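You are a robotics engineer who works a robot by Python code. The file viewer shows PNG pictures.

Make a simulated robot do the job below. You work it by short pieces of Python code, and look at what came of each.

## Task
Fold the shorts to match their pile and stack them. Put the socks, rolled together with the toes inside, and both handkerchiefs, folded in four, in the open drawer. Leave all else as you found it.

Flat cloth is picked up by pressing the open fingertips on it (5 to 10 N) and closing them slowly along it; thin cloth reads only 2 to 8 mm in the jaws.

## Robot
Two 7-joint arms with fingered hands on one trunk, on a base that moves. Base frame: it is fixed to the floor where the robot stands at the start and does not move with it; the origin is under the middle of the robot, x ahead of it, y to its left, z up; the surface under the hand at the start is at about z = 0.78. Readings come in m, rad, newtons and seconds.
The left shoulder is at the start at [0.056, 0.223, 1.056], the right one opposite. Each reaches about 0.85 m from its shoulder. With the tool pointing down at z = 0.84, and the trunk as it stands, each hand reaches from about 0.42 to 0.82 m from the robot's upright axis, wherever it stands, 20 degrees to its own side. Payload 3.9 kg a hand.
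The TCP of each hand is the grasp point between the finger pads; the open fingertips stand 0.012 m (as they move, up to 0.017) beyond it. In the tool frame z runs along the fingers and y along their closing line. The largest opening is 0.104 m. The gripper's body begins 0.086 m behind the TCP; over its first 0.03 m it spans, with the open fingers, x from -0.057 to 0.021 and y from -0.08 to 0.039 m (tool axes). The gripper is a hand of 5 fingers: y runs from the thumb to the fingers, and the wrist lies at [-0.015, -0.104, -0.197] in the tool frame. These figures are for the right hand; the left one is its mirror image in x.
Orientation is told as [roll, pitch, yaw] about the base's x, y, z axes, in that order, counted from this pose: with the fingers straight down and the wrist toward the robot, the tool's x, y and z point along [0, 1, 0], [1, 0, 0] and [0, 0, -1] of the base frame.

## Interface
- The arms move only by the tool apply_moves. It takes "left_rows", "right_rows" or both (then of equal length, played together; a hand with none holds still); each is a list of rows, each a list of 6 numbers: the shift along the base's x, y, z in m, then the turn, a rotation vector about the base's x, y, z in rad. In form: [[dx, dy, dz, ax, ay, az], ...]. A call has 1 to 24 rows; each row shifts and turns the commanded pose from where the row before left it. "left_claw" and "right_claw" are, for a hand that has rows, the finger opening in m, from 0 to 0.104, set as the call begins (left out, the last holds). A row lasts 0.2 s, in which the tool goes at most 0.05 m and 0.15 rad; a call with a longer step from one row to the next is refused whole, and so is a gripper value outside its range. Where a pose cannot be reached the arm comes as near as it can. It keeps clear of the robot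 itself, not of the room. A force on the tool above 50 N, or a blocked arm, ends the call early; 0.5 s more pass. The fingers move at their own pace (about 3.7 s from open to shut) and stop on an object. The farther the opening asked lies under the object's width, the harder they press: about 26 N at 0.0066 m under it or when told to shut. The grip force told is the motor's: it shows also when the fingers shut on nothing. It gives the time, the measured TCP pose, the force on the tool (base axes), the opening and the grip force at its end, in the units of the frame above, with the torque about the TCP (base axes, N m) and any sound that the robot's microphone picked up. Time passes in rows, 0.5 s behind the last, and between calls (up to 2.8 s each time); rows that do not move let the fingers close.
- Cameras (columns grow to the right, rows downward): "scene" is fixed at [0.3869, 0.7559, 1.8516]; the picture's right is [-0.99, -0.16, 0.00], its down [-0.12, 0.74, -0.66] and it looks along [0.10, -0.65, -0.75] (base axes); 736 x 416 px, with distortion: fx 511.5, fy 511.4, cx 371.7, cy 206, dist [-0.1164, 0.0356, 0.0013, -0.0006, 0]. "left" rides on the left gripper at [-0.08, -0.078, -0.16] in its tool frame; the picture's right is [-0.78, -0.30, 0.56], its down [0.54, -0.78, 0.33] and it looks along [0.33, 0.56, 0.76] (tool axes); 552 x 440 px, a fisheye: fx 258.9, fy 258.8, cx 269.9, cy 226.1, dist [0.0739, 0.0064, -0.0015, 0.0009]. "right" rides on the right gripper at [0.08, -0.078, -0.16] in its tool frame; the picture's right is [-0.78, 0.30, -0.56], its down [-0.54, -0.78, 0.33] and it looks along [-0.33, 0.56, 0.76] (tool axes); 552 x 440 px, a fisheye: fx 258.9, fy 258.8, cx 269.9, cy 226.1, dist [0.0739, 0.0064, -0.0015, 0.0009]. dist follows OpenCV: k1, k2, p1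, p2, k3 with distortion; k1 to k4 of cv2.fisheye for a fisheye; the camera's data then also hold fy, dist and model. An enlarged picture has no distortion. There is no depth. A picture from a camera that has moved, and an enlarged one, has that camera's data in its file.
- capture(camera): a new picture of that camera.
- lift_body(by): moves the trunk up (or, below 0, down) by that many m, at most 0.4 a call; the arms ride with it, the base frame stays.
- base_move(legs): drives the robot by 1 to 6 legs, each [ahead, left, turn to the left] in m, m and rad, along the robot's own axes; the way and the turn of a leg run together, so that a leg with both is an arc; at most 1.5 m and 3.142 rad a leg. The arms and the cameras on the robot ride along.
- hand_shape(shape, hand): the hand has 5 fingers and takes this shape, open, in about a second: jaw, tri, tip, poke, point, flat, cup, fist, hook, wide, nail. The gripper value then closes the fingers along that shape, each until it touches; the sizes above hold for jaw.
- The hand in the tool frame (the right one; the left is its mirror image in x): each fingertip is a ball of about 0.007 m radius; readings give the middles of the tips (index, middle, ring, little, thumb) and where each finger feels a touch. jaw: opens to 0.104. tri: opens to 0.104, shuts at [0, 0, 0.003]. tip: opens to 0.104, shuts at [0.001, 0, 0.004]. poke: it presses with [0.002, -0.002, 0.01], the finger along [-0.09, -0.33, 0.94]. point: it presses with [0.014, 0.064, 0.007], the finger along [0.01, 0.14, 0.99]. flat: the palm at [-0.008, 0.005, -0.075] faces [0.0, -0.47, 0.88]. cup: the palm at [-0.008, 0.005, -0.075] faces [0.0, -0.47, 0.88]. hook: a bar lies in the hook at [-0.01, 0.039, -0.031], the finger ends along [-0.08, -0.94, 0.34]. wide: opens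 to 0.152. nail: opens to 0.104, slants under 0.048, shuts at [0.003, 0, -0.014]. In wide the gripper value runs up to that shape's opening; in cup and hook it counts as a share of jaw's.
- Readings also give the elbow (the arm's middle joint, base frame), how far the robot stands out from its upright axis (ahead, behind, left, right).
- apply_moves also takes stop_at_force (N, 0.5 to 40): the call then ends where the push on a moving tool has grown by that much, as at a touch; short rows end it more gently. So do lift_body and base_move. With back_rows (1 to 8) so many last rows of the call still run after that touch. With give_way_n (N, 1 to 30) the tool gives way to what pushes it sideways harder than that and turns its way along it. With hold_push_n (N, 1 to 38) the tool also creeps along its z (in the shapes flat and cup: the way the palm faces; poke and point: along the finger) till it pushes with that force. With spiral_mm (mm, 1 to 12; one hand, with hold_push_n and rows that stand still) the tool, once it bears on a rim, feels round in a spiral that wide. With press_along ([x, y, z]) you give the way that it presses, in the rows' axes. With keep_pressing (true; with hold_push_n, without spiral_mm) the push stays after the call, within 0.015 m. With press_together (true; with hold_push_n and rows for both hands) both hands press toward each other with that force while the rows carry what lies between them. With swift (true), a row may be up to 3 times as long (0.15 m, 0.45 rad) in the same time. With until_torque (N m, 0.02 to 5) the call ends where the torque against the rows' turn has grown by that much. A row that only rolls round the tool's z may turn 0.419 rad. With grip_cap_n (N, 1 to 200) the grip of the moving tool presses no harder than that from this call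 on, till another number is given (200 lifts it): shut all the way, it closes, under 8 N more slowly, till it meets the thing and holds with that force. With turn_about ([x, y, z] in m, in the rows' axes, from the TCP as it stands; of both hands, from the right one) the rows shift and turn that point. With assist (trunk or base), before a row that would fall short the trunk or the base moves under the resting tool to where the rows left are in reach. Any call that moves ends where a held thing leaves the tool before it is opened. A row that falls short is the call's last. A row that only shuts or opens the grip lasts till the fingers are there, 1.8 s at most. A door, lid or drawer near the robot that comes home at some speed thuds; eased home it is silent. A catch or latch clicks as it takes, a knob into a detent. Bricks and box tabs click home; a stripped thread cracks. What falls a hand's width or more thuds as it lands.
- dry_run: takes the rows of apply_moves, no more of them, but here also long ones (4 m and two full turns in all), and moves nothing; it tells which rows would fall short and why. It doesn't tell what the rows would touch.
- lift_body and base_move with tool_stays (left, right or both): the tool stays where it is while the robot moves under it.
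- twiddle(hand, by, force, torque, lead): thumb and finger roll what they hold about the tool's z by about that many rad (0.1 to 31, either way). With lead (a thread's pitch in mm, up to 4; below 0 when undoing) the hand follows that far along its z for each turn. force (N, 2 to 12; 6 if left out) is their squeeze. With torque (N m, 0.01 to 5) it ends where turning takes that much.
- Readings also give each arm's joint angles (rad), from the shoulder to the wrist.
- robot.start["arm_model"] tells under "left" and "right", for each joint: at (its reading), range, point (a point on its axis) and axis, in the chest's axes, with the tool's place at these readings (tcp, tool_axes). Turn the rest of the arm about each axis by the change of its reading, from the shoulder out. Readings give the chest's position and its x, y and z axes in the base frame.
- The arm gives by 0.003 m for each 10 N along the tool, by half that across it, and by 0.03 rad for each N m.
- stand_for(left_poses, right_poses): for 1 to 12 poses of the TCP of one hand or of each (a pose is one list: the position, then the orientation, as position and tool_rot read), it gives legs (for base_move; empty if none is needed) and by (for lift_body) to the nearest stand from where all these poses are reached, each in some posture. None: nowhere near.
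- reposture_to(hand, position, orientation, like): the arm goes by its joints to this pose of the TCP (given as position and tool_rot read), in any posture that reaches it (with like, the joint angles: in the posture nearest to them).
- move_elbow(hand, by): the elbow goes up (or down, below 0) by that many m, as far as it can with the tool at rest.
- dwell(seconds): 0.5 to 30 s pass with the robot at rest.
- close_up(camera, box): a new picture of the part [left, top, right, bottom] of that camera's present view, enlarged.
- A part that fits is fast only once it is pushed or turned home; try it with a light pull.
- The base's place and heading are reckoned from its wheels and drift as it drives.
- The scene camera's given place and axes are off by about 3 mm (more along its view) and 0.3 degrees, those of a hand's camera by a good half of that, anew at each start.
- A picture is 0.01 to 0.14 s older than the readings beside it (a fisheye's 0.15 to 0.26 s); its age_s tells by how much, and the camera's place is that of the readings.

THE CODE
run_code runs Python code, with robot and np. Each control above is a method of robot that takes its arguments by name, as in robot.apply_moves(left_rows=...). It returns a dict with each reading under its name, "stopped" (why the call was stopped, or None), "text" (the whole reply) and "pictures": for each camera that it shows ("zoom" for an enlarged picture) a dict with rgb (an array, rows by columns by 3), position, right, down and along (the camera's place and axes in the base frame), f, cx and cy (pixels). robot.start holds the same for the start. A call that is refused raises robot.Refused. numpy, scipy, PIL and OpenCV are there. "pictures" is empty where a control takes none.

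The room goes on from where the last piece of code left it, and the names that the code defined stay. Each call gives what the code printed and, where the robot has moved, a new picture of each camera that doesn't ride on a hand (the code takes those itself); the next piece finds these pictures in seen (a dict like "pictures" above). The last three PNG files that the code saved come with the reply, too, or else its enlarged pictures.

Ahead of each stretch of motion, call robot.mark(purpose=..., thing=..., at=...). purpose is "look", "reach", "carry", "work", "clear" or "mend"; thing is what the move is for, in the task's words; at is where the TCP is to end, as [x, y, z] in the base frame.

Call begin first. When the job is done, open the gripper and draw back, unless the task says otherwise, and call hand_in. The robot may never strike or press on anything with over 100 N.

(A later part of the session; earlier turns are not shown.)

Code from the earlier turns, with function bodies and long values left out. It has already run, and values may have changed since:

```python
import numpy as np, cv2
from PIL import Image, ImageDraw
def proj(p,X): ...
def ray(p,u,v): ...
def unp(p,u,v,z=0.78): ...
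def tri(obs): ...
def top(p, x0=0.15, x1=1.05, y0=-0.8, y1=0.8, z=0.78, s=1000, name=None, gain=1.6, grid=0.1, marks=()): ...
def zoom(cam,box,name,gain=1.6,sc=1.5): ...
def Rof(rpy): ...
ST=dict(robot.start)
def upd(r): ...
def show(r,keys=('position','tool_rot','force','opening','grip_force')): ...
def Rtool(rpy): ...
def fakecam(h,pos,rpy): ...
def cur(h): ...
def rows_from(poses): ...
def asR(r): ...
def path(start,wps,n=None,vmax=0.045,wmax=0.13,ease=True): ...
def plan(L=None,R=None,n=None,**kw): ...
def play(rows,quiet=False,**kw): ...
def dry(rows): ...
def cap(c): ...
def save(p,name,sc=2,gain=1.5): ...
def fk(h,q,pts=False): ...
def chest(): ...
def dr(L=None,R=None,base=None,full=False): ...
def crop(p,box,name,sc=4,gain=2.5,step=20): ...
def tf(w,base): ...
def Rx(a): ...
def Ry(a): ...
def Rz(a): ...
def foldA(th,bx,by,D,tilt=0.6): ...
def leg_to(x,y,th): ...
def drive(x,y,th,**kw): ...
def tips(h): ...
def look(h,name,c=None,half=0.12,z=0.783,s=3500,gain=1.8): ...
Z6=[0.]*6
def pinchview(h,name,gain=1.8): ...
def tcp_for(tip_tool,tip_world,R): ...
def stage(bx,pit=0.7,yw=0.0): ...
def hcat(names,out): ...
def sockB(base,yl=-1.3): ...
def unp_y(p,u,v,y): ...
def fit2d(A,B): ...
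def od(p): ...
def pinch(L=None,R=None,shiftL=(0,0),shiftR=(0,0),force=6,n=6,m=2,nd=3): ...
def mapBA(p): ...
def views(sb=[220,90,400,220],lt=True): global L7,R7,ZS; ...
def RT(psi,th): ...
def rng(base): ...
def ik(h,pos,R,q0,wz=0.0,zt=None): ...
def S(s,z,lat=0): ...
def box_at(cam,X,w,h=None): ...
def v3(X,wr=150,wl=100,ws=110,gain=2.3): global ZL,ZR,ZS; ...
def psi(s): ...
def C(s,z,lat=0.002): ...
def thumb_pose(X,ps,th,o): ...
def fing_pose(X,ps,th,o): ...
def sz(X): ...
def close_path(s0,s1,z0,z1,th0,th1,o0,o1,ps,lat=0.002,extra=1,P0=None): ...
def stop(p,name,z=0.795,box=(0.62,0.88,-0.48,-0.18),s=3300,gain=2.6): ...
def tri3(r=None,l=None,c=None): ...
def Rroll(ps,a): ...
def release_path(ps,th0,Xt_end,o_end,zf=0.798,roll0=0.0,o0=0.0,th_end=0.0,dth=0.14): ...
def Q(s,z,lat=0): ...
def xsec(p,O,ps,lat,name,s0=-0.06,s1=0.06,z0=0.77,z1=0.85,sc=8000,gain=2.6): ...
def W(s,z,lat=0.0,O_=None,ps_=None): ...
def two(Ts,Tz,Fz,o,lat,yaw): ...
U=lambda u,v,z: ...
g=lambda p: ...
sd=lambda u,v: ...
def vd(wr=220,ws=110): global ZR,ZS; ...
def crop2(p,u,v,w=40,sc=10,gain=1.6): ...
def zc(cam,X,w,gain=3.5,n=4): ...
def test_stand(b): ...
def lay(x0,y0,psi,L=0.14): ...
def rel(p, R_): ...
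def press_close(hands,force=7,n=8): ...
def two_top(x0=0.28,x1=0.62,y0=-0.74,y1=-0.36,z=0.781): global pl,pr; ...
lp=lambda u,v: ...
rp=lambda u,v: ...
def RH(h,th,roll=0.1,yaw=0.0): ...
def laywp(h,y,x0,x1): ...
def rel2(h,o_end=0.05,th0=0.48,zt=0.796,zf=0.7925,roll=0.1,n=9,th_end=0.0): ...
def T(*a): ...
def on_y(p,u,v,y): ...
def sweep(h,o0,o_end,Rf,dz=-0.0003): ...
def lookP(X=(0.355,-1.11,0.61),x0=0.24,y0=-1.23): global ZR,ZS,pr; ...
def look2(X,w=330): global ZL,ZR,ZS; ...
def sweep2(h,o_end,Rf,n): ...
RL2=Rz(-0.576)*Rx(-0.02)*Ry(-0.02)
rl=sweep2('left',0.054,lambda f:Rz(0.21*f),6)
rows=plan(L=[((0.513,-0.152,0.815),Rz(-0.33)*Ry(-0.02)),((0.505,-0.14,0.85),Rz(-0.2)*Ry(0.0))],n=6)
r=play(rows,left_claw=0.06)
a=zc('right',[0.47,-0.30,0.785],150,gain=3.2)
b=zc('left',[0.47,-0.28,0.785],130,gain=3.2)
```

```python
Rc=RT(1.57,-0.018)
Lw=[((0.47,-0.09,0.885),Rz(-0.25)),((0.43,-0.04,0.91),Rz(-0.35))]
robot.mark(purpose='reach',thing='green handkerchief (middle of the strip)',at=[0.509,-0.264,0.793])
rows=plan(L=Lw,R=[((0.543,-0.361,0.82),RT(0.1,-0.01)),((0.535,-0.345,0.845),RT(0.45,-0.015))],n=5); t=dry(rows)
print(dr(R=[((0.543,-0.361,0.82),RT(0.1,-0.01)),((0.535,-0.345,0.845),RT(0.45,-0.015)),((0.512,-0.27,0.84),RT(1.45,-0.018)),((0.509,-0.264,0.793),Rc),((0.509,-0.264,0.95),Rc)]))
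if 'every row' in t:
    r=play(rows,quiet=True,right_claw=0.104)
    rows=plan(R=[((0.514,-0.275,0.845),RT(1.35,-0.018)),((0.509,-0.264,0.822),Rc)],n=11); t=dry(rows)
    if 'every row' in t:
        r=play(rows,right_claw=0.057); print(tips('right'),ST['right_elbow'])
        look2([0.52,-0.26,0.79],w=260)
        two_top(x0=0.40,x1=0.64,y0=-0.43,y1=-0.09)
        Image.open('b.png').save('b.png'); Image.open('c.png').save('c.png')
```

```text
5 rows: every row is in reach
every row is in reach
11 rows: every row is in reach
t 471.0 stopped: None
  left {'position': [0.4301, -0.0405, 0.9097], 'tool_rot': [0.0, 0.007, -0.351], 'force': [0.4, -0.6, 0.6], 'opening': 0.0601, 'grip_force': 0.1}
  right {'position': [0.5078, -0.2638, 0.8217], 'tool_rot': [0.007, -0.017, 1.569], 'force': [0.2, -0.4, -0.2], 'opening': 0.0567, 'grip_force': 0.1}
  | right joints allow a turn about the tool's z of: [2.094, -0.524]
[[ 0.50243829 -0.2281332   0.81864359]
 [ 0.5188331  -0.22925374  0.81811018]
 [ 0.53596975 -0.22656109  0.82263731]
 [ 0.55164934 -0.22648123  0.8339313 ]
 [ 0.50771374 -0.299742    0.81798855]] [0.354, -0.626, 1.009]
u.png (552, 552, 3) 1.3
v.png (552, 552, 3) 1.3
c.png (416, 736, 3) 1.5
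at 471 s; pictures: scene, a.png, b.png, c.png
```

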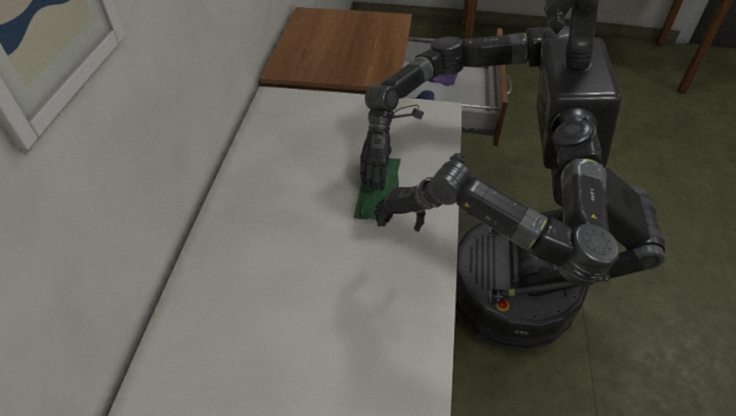

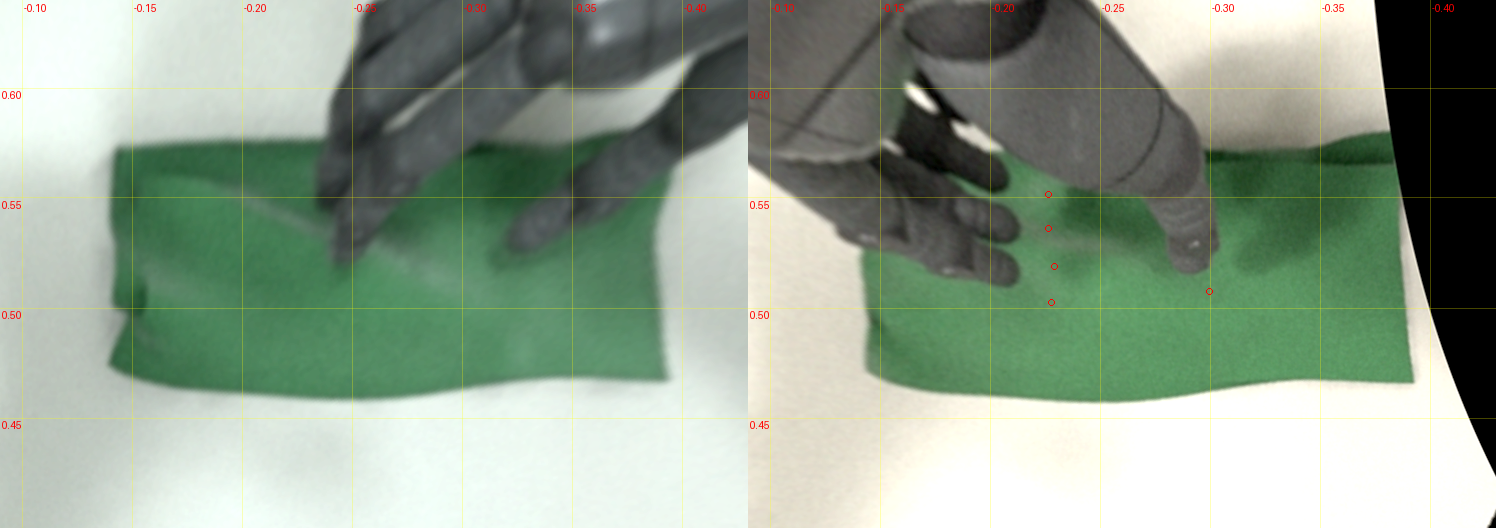

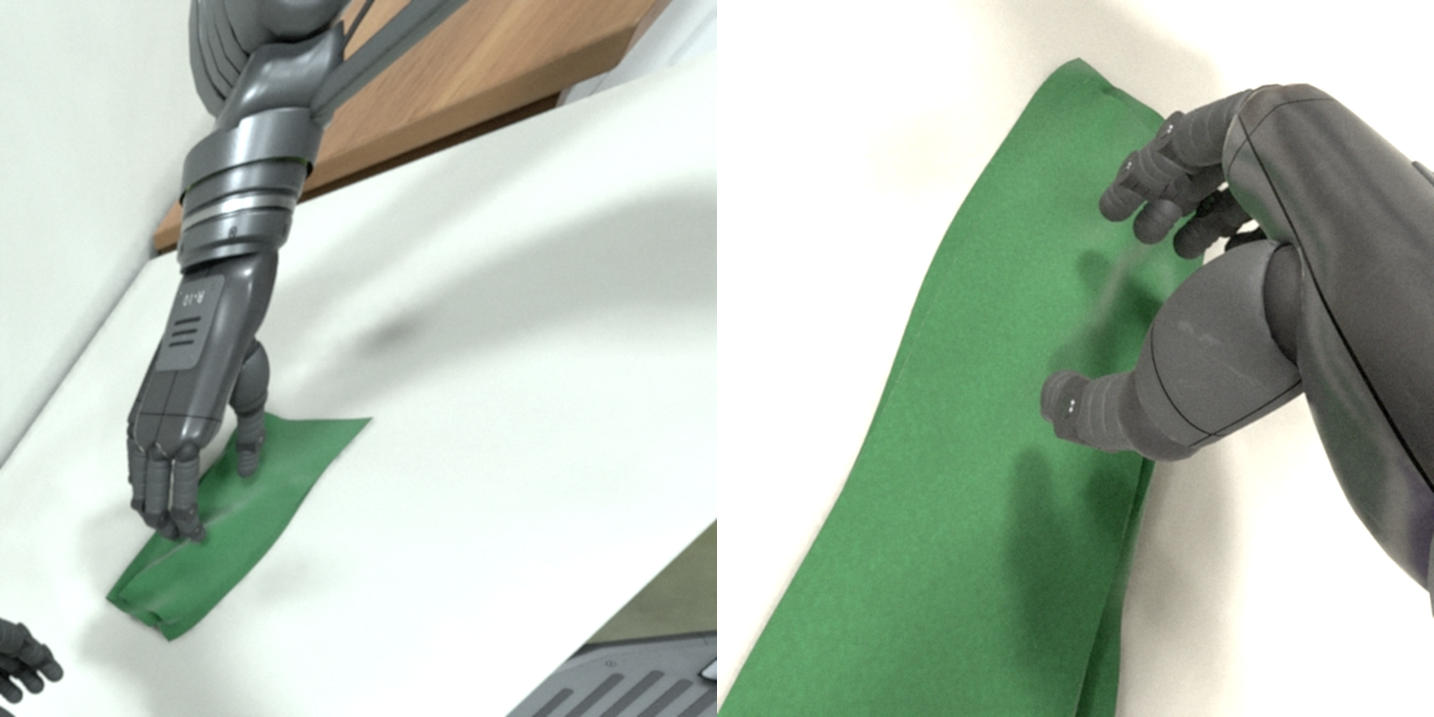

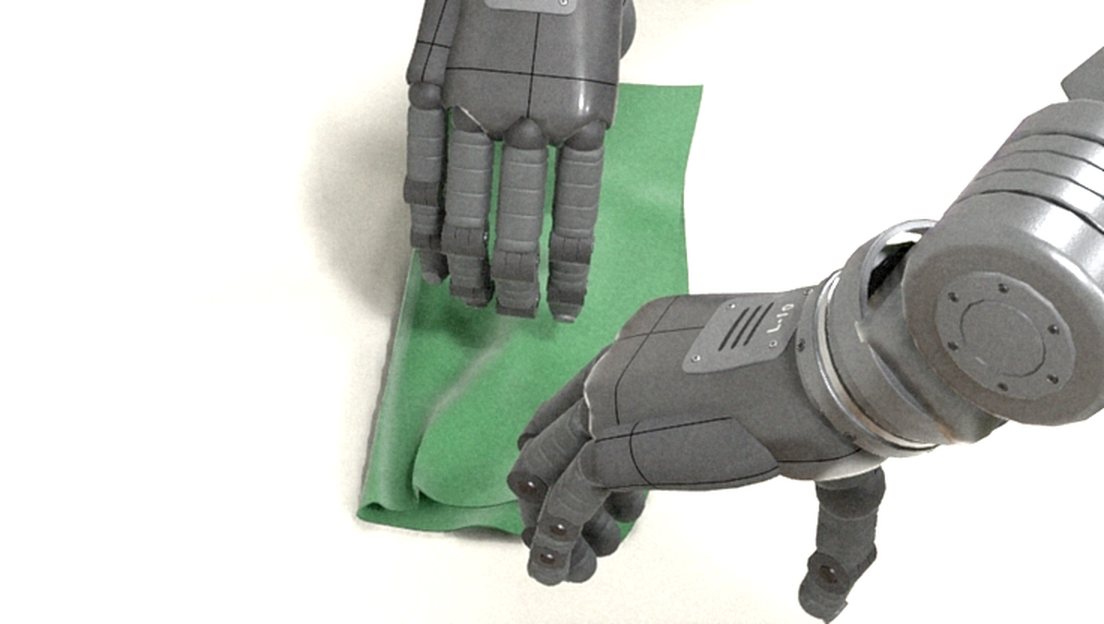

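```python
rows=plan(R=[((0.511,-0.265,0.798),Rc)],n=3); r=play(rows,quiet=True)
r=upd(robot.apply_moves(right_rows=[Z6]*4,hold_push_n=7)); show(r); print(tips('right'))
r=upd(robot.apply_moves(right_rows=[Z6]*4,hold_push_n=7,right_claw=0.0)); show(r)
look2([0.515,-0.265,0.79],w=200)
two_top(x0=0.40,x1=0.64,y0=-0.43,y1=-0.09)
Image.open('b.png').save('b.png'); Image.open('c.png').save('c.png')
```

```text
t 473.3 stopped: None
  left {'position': [0.4299, -0.0404, 0.9095], 'tool_rot': [0.0, 0.007, -0.351], 'force': [0.6, -0.7, 0.9], 'opening': 0.0601, 'grip_force': 0.1}
  right {'position': [0.5119, -0.2646, 0.7925], 'tool_rot': [-0.002, -0.012, 1.567], 'force': [-0.6, -0.4, 8.1], 'opening': 0.0573, 'grip_force': 0.1}
  | right joints allow a turn about the tool's z of: [2.094, -0.524]
[[ 0.50664276 -0.22893782  0.78921666]
 [ 0.52303925 -0.23009559  0.78883629]
 [ 0.54014031 -0.2274163   0.79350375]
 [ 0.55571798 -0.22731263  0.8049377 ]
 [ 0.51206723 -0.30125986  0.78886045]]
t 476.8 stopped: None
  left {'position': [0.43, -0.0405, 0.9098], 'tool_rot': [0.0, 0.007, -0.351], 'force': [0.5, -0.7, 0.6], 'opening': 0.0601, 'grip_force': 0.1}
  right {'position': [0.5127, -0.2648, 0.7935], 'tool_rot': [-0.003, -0.019, 1.569], 'force': [1.3, -0.6, 7.1], 'opening': 0.0, 'grip_force': 26.2}
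  | right joints allow a turn about the tool's z of: [2.094, -0.524]
u.png (552, 552, 3) 1.3
v.png (552, 552, 3) 1.3
c.png (416, 736, 3) 1.5
at 477 s; pictures: scene, a.png, b.png, c.png
```

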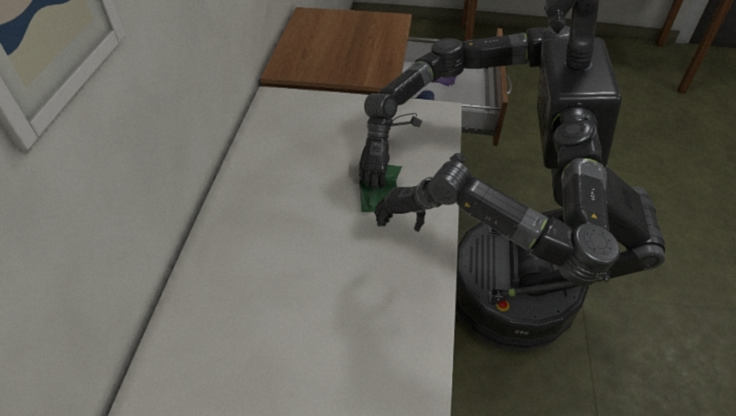

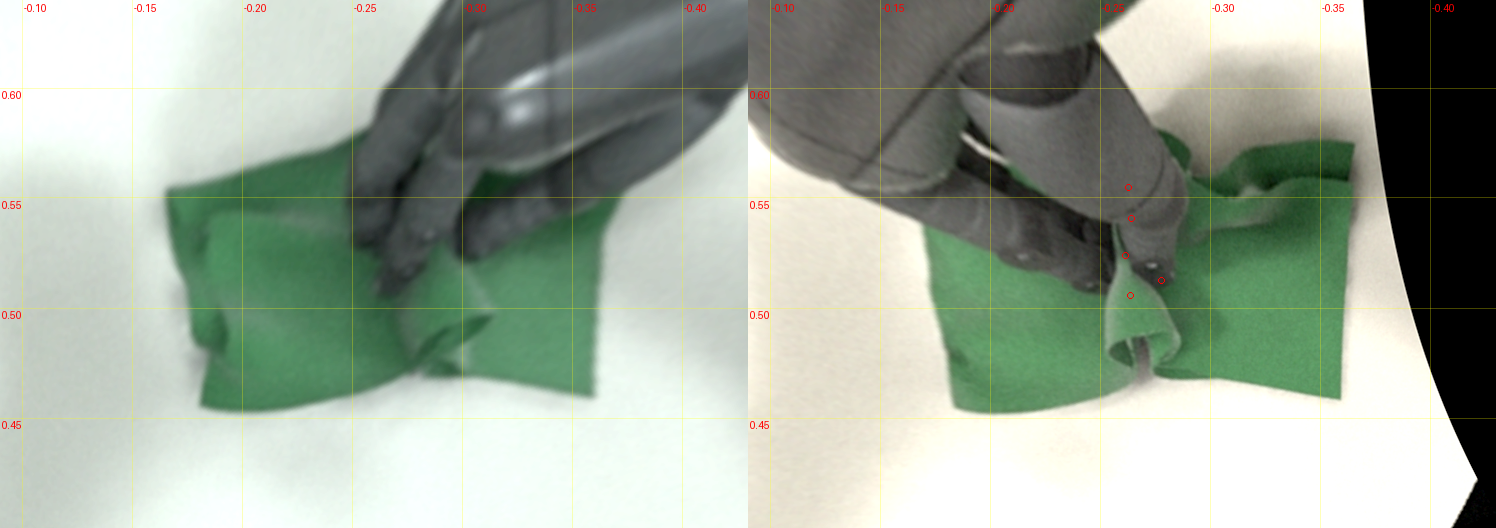

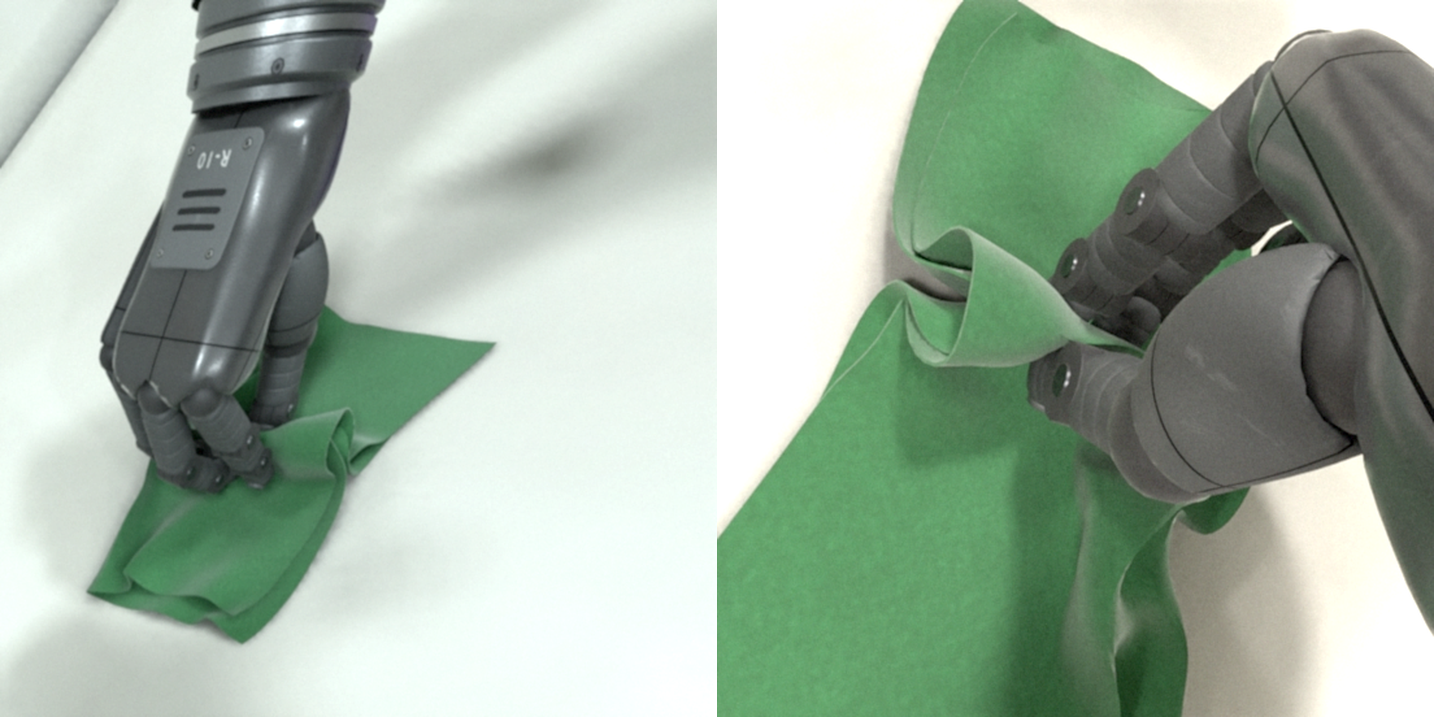

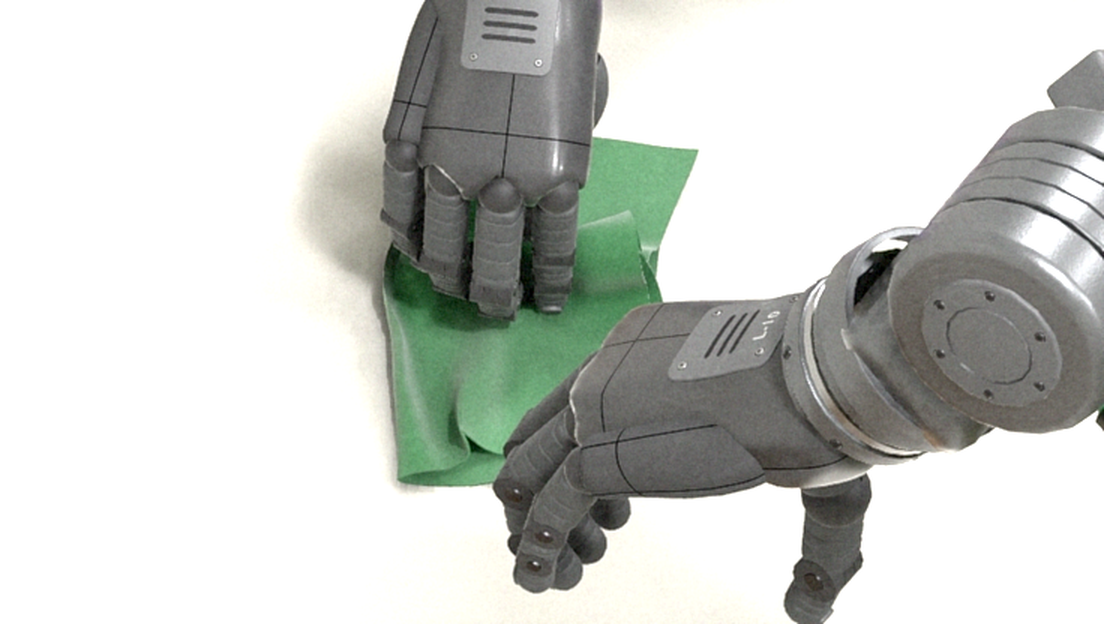

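```python
yE=-0.972
robot.mark(purpose='work',thing='green handkerchief (second fold)',at=[0.505,-0.275,0.945])
rows=plan(R=[((0.5125,-0.265,0.88),Rc),((0.507,-0.275,0.945),RT(1.5,0))],vmax=0.018); t=dry(rows)
carry=[((0.45,-0.48,0.96),RT(1.1,0.0)),((0.33,-0.75,0.955),RT(0.5,0.04)),((0.235,-0.93,0.90),RT(0.08,0.1)),((0.212,yE,0.80),RT(0,0.13)),((0.208,yE,0.745),RT(0,0.17))]
layE=[((0.21,yE,0.718),RT(0,0.26)),((0.238,yE,0.688),RT(0,0.38)),((0.266,yE,0.66),RT(0,0.47)),((0.293,yE,0.636),RT(0,0.53)),((0.313,yE,0.622),RT(0,0.55))]
print(dr(R=[((0.507,-0.275,0.945),RT(1.5,0))]+carry+layE+[((0.335,yE,0.622),RT(0,0.03)),((0.32,yE,0.75),RT(0,0.1))]))
if 'every row' in t:
    r=play(rows)
    look2(cur('right')[0]+[0,0,-0.05],w=220)
```

```text
10 rows: every row is in reach
every row is in reach
t 479.2 stopped: None
  left {'position': [0.4301, -0.0404, 0.9098], 'tool_rot': [0.0, 0.007, -0.351], 'force': [0.5, -0.4, 0.7], 'opening': 0.0601, 'grip_force': 0.0}
  right {'position': [0.5064, -0.2748, 0.9411], 'tool_rot': [-0.004, 0.0, 1.506], 'force': [0.0, -0.1, -0.5], 'opening': 0.0, 'grip_force': 26.6}
  | right joints allow a turn about the tool's z of: [1.92, -0.524]
u.png (552, 552, 3) 1.3
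v.png (552, 552, 3) 1.3
c.png (416, 736, 3) 1.5
at 480 s; pictures: scene, v.png, b.png, c.png
```

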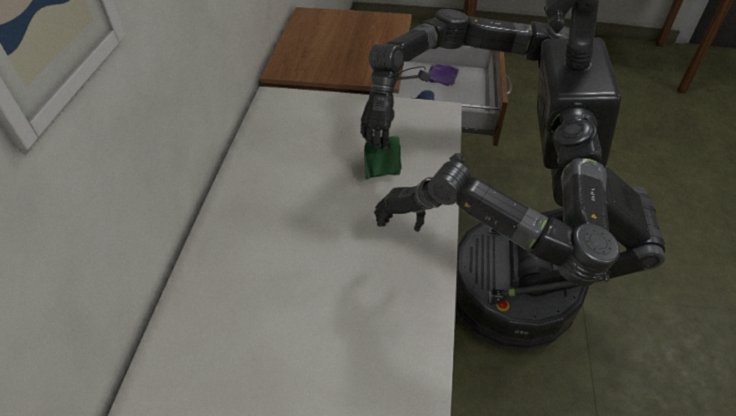

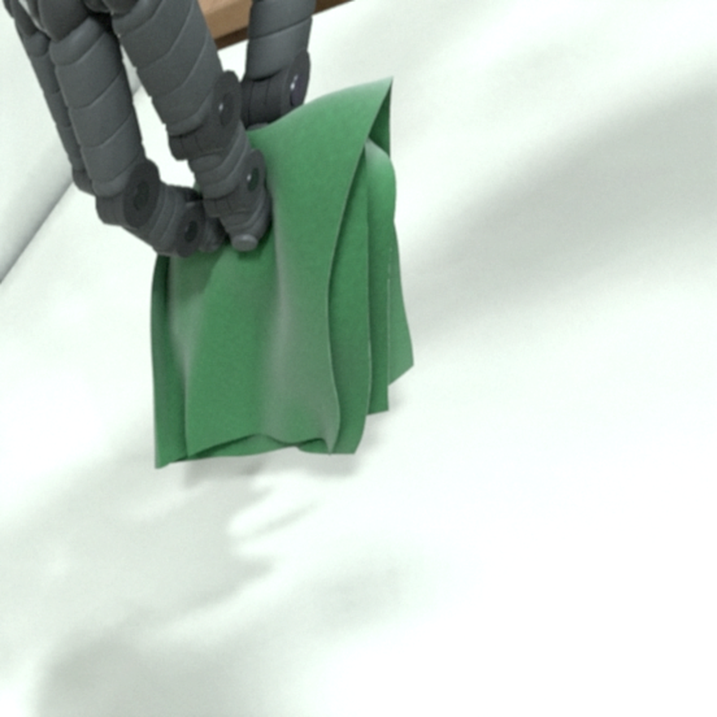

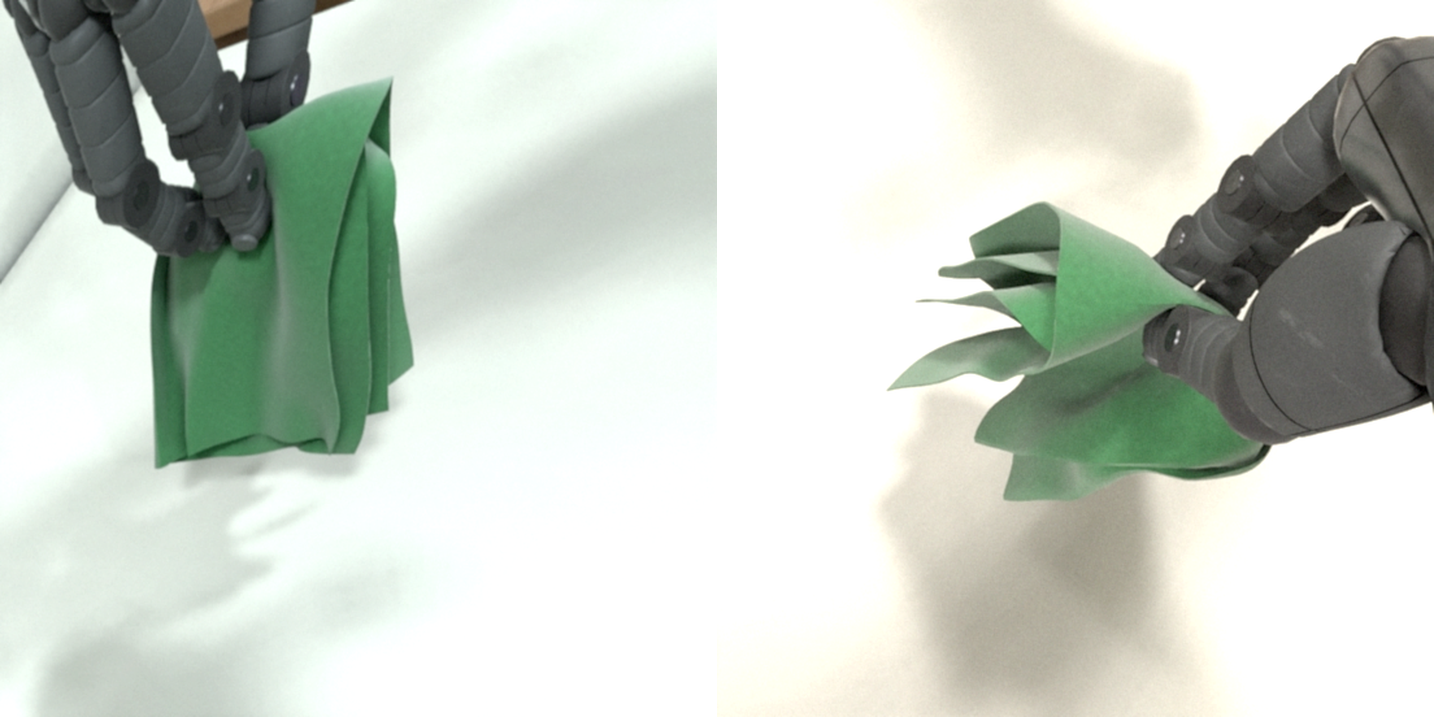

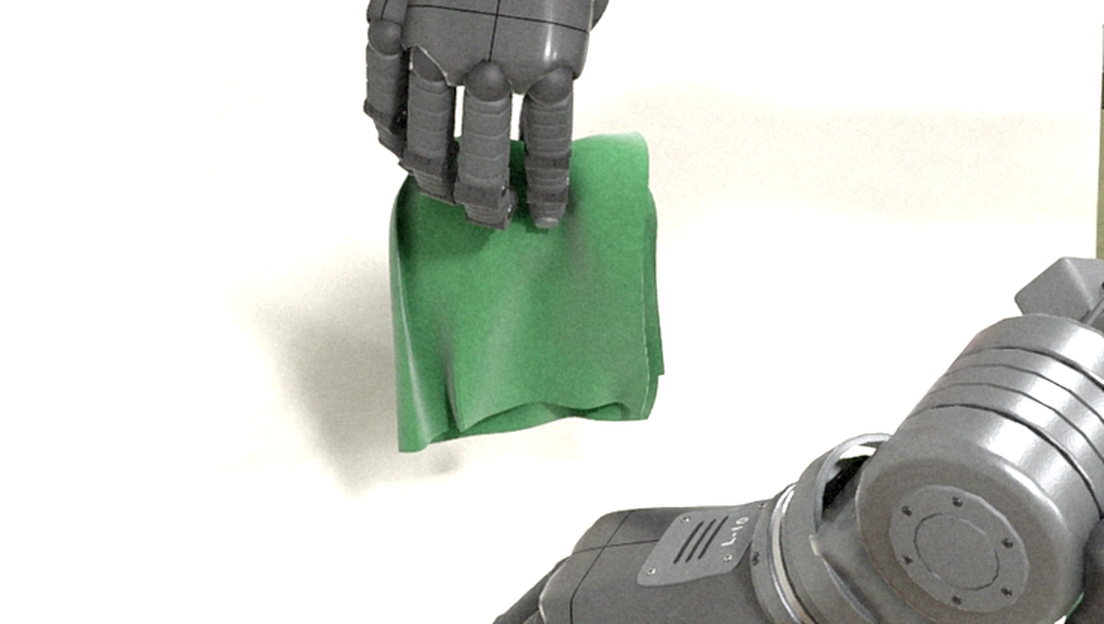

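```python
robot.mark(purpose='carry',thing='green handkerchief into the drawer',at=[0.313,yE,0.622])
rows=plan(R=carry,vmax=0.035); t=dry(rows)
if 'every row' in t:
    r=play(rows); print(ST['right_elbow'])
    X=cur('right')[0]+[0,0,-0.06]
    ZR=zoom('right',box_at('right',X,300),'a.png',gain=2.2); ZS=zoom('scene',box_at('scene',X+[0.05,0,0],130,130*416/736),'c.png',gain=2.2,sc=1.5)
    pr=cap('right'); top(pr,x0=0.13,x1=0.5,y0=-1.15,y1=-0.76,z=0.602,s=2200,name='b.png',grid=0.05,gain=2.2)
```

```text
27 rows: every row is in reach
t 487.7 stopped: None
  left {'position': [0.4286, -0.0415, 0.9108], 'tool_rot': [0.002, 0.005, -0.351], 'force': [0.6, -0.6, 1.0], 'opening': 0.0601, 'grip_force': 0.0}
  right {'position': [0.2077, -0.9719, 0.7456], 'tool_rot': [0.005, 0.166, -0.007], 'force': [-0.1, -0.2, -0.6], 'opening': 0.0, 'grip_force': 25.8}
  | right joints allow a turn about the tool's z of: [2.618, -3.142]
[-0.156, -0.919, 0.989]
a.png (552, 552, 3) 1.5
c.png (416, 736, 3) 1.5
at 488 s; pictures: scene, a.png, c.png, b.png
```

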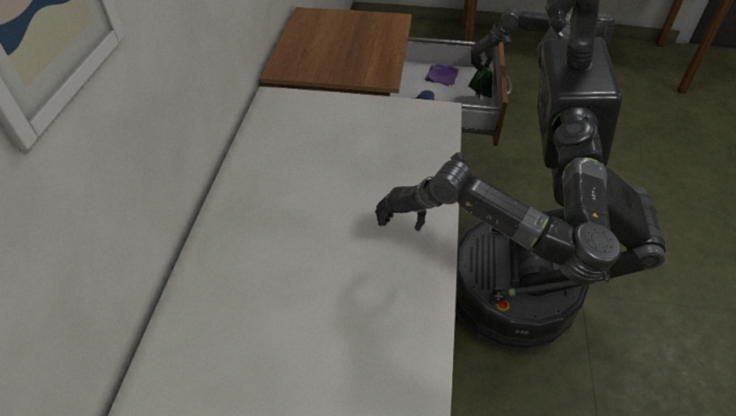

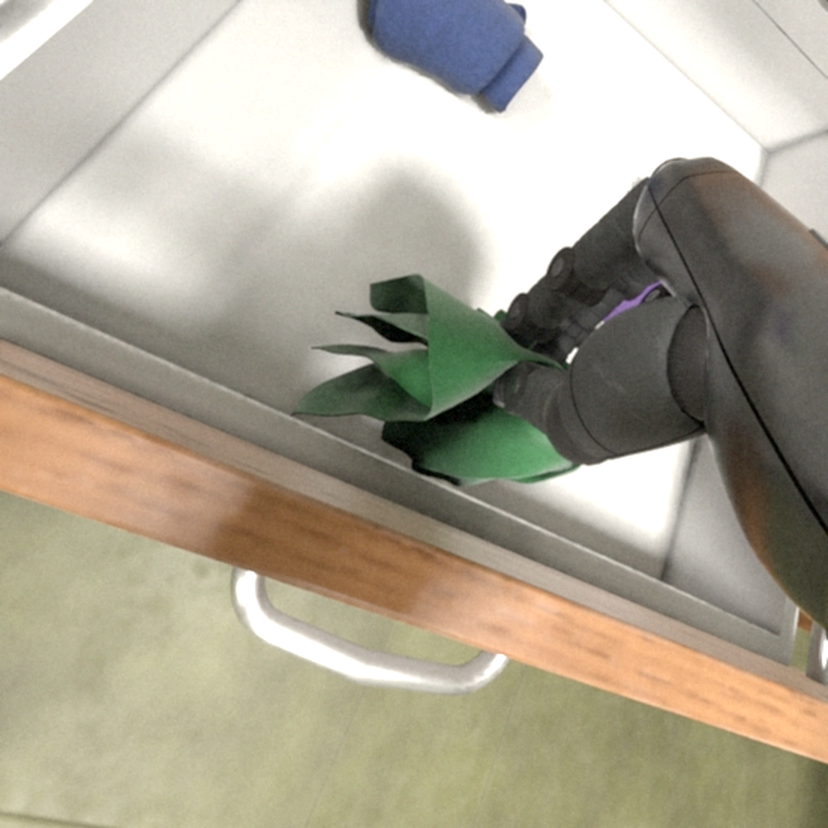

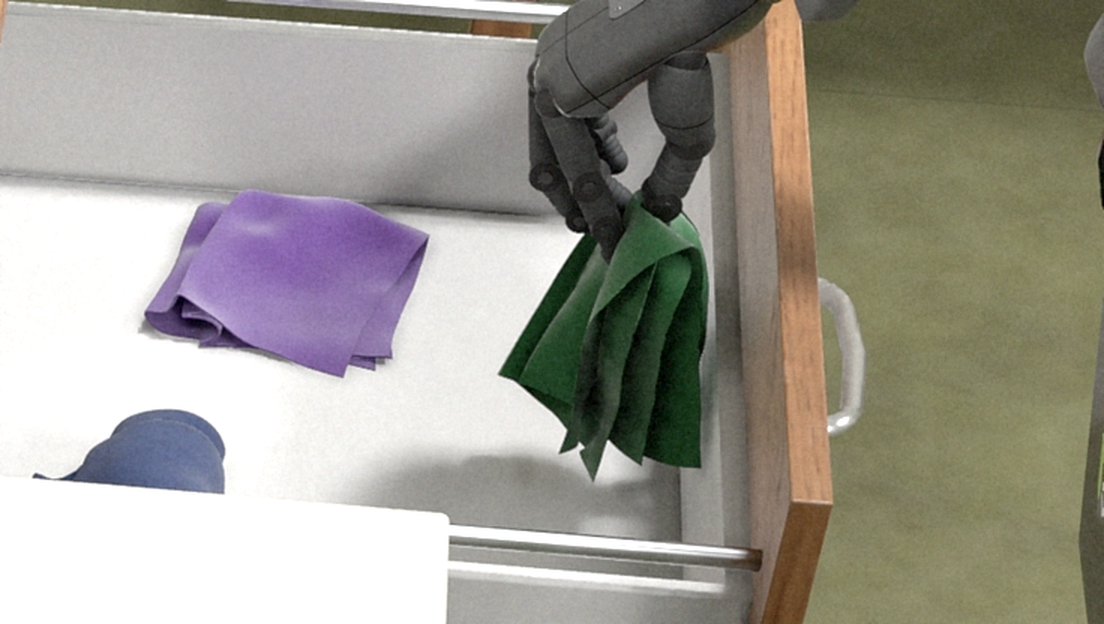

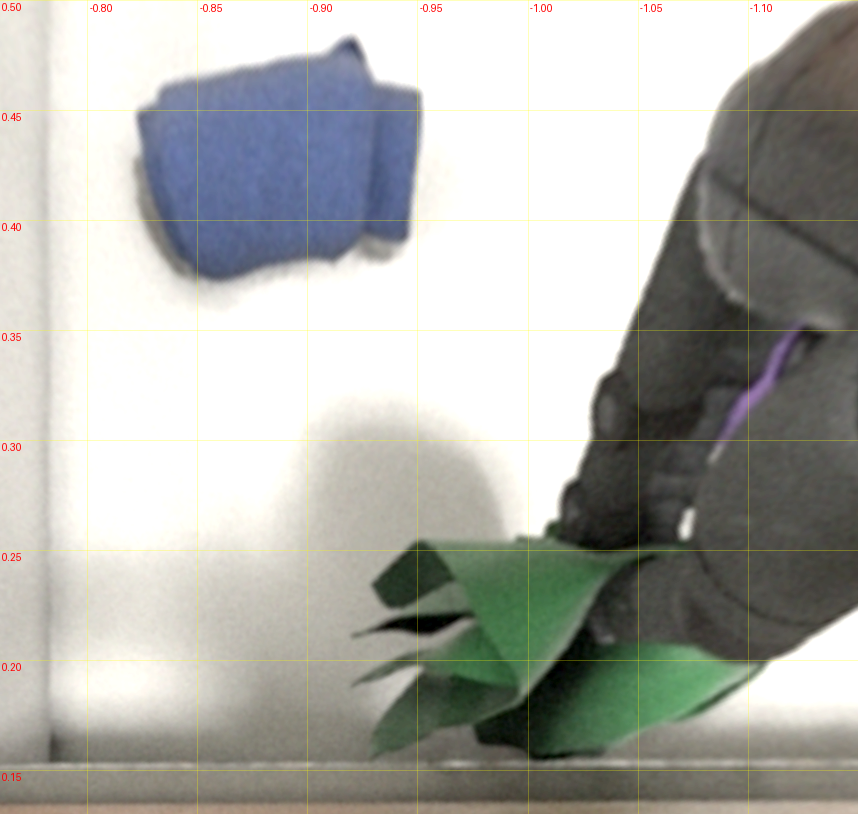

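```python
layE=[((0.216,yE,0.722),RT(0,0.30)),((0.246,yE,0.692),RT(0,0.41)),((0.278,yE-0.001,0.664),RT(0,0.49)),((0.307,yE-0.002,0.639),RT(0,0.55)),((0.328,yE-0.003,0.624),RT(0,0.57))]
rows=plan(R=layE,vmax=0.016); t=dry(rows)
if 'every row' in t:
    r=play(rows); print(ST['right_elbow']); print(tips('right'))
    X=cur('right')[0]+[-0.04,0,-0.01]
    ZR=zoom('right',box_at('right',X,260),'a.png',gain=2.2); ZS=zoom('scene',box_at('scene',X+[0.02,-0.02,0],110,110*416/736),'c.png',gain=2.4,sc=1.5)
    pr=cap('right'); top(pr,x0=0.17,x1=0.41,y0=-1.09,y1=-0.85,z=0.603,s=3200,name='b.png',grid=0.02,gain=2.4,marks=tips('right'))
```

```text
12 rows: every row is in reach
t 491.4 stopped: None
  left {'position': [0.4297, -0.0415, 0.9103], 'tool_rot': [0.002, 0.007, -0.351], 'force': [0.4, -0.6, 0.9], 'opening': 0.0601, 'grip_force': 0.1}
  right {'position': [0.328, -0.9751, 0.6241], 'tool_rot': [0.002, 0.569, 0.005], 'force': [-1.1, -0.5, -0.3], 'opening': 0.0, 'grip_force': 26.2}
  | right joints allow a turn about the tool's z of: [2.618, -1.222]
[0.109, -0.977, 1.036]
[[ 0.32619077 -0.96790017  0.62002825]
 [ 0.32862977 -0.98658757  0.61812764]
 [ 0.32777752 -1.00329861  0.62260368]
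 [ 0.33615386 -1.01718307  0.63280802]
 [ 0.31651113 -0.97705106  0.62765096]]
a.png (552, 552, 3) 1.5
c.png (416, 736, 3) 1.5
at 492 s; pictures: scene, a.png, c.png, b.png
```

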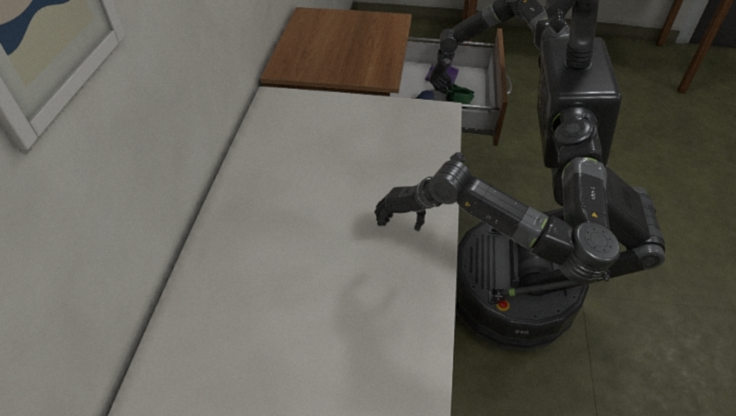

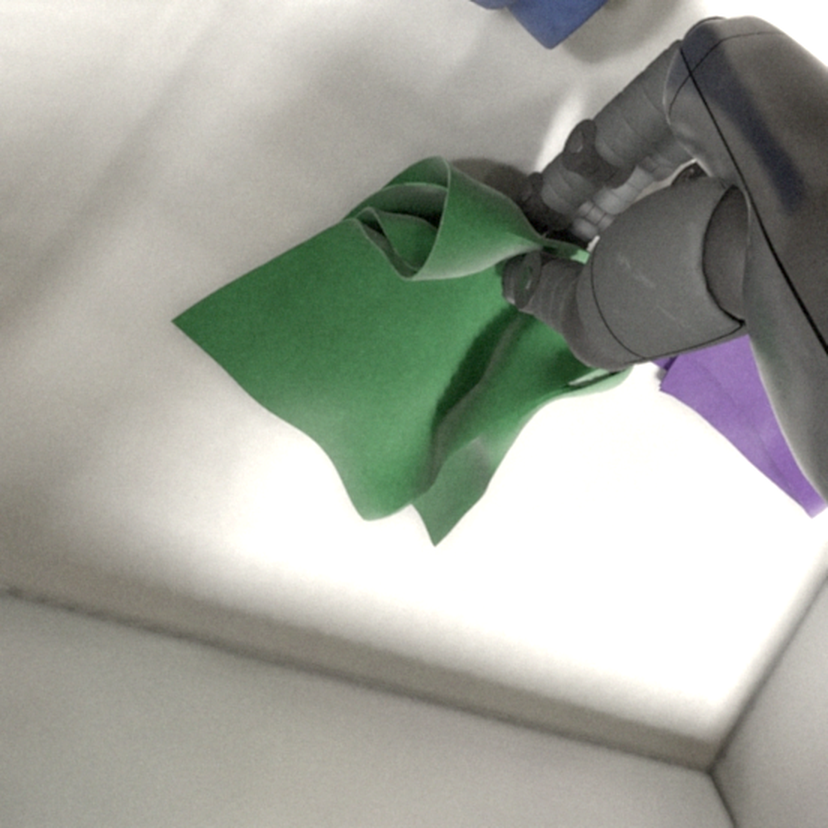

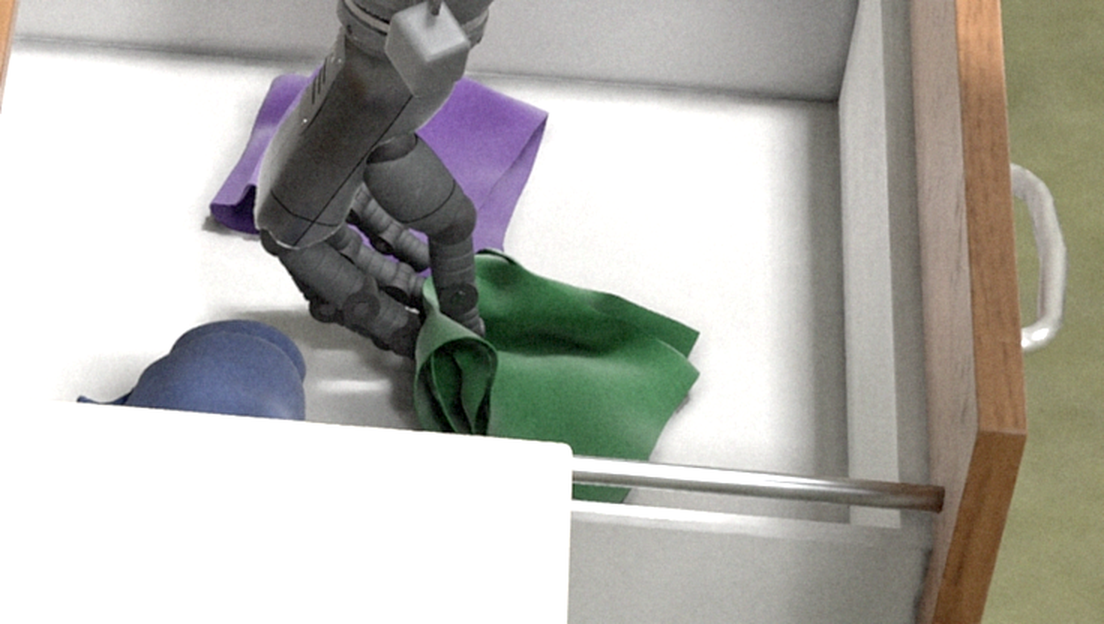

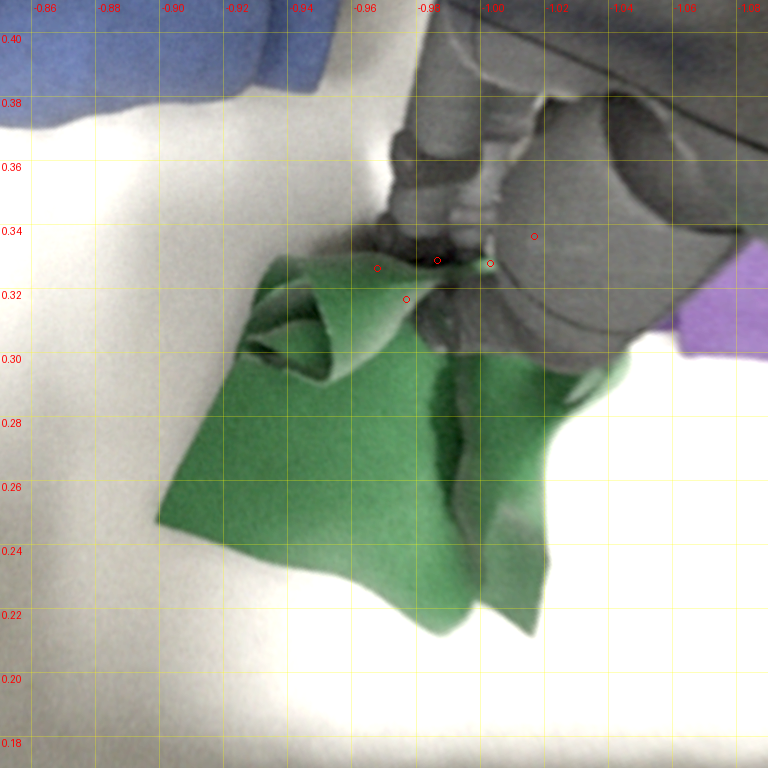

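```python
rr=rel2('right',o_end=0.045,th0=0.57,zt=0.621,zf=0.6145,roll=0.0,n=8,th_end=0.05)
t=dry({'right_rows':rr})
def lookG():
    global ZR,ZS,pr
    X=np.array([0.29,-0.965,0.61])
    ZR=zoom('right',box_at('right',X,260),'a.png',gain=2.2); ZS=zoom('scene',box_at('scene',X+[0.02,-0.04,0],100,100*416/736),'c.png',gain=2.4,sc=1.5)
    pr=cap('right'); top(pr,x0=0.17,x1=0.41,y0=-1.09,y1=-0.85,z=0.603,s=3200,name='b.png',grid=0.02,gain=2.4,marks=tips('right'))
if 'every row' in t:
    robot.mark(purpose='clear',thing='green handkerchief',at=[0.345,-0.975,0.625])
    r=play({'right_rows':rr},right_claw=0.045); print(tips('right'),ST['right_elbow']); lookG()
```

```text
8 rows: every row is in reach
t 493.7 stopped: None
  left {'position': [0.4293, -0.0416, 0.9105], 'tool_rot': [0.002, 0.007, -0.351], 'force': [0.5, -0.5, 0.9], 'opening': 0.0601, 'grip_force': 0.0}
  right {'position': [0.3459, -0.977, 0.6234], 'tool_rot': [0.0, 0.056, -0.002], 'force': [0.1, -0.5, -0.4], 'opening': 0.0443, 'grip_force': 0.0}
  | right joints allow a turn about the tool's z of: [0.0, 0.0]
[[ 0.37530772 -0.9711588   0.61714488]
 [ 0.37471184 -0.98915765  0.61787737]
 [ 0.37589816 -1.00436005  0.62171528]
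 [ 0.37772653 -1.01946374  0.63342962]
 [ 0.31533533 -0.97723887  0.62311024]] [0.041, -0.986, 1.044]
a.png (552, 552, 3) 1.5
c.png (416, 736, 3) 1.5
at 494 s; pictures: scene, a.png, c.png, b.png
```

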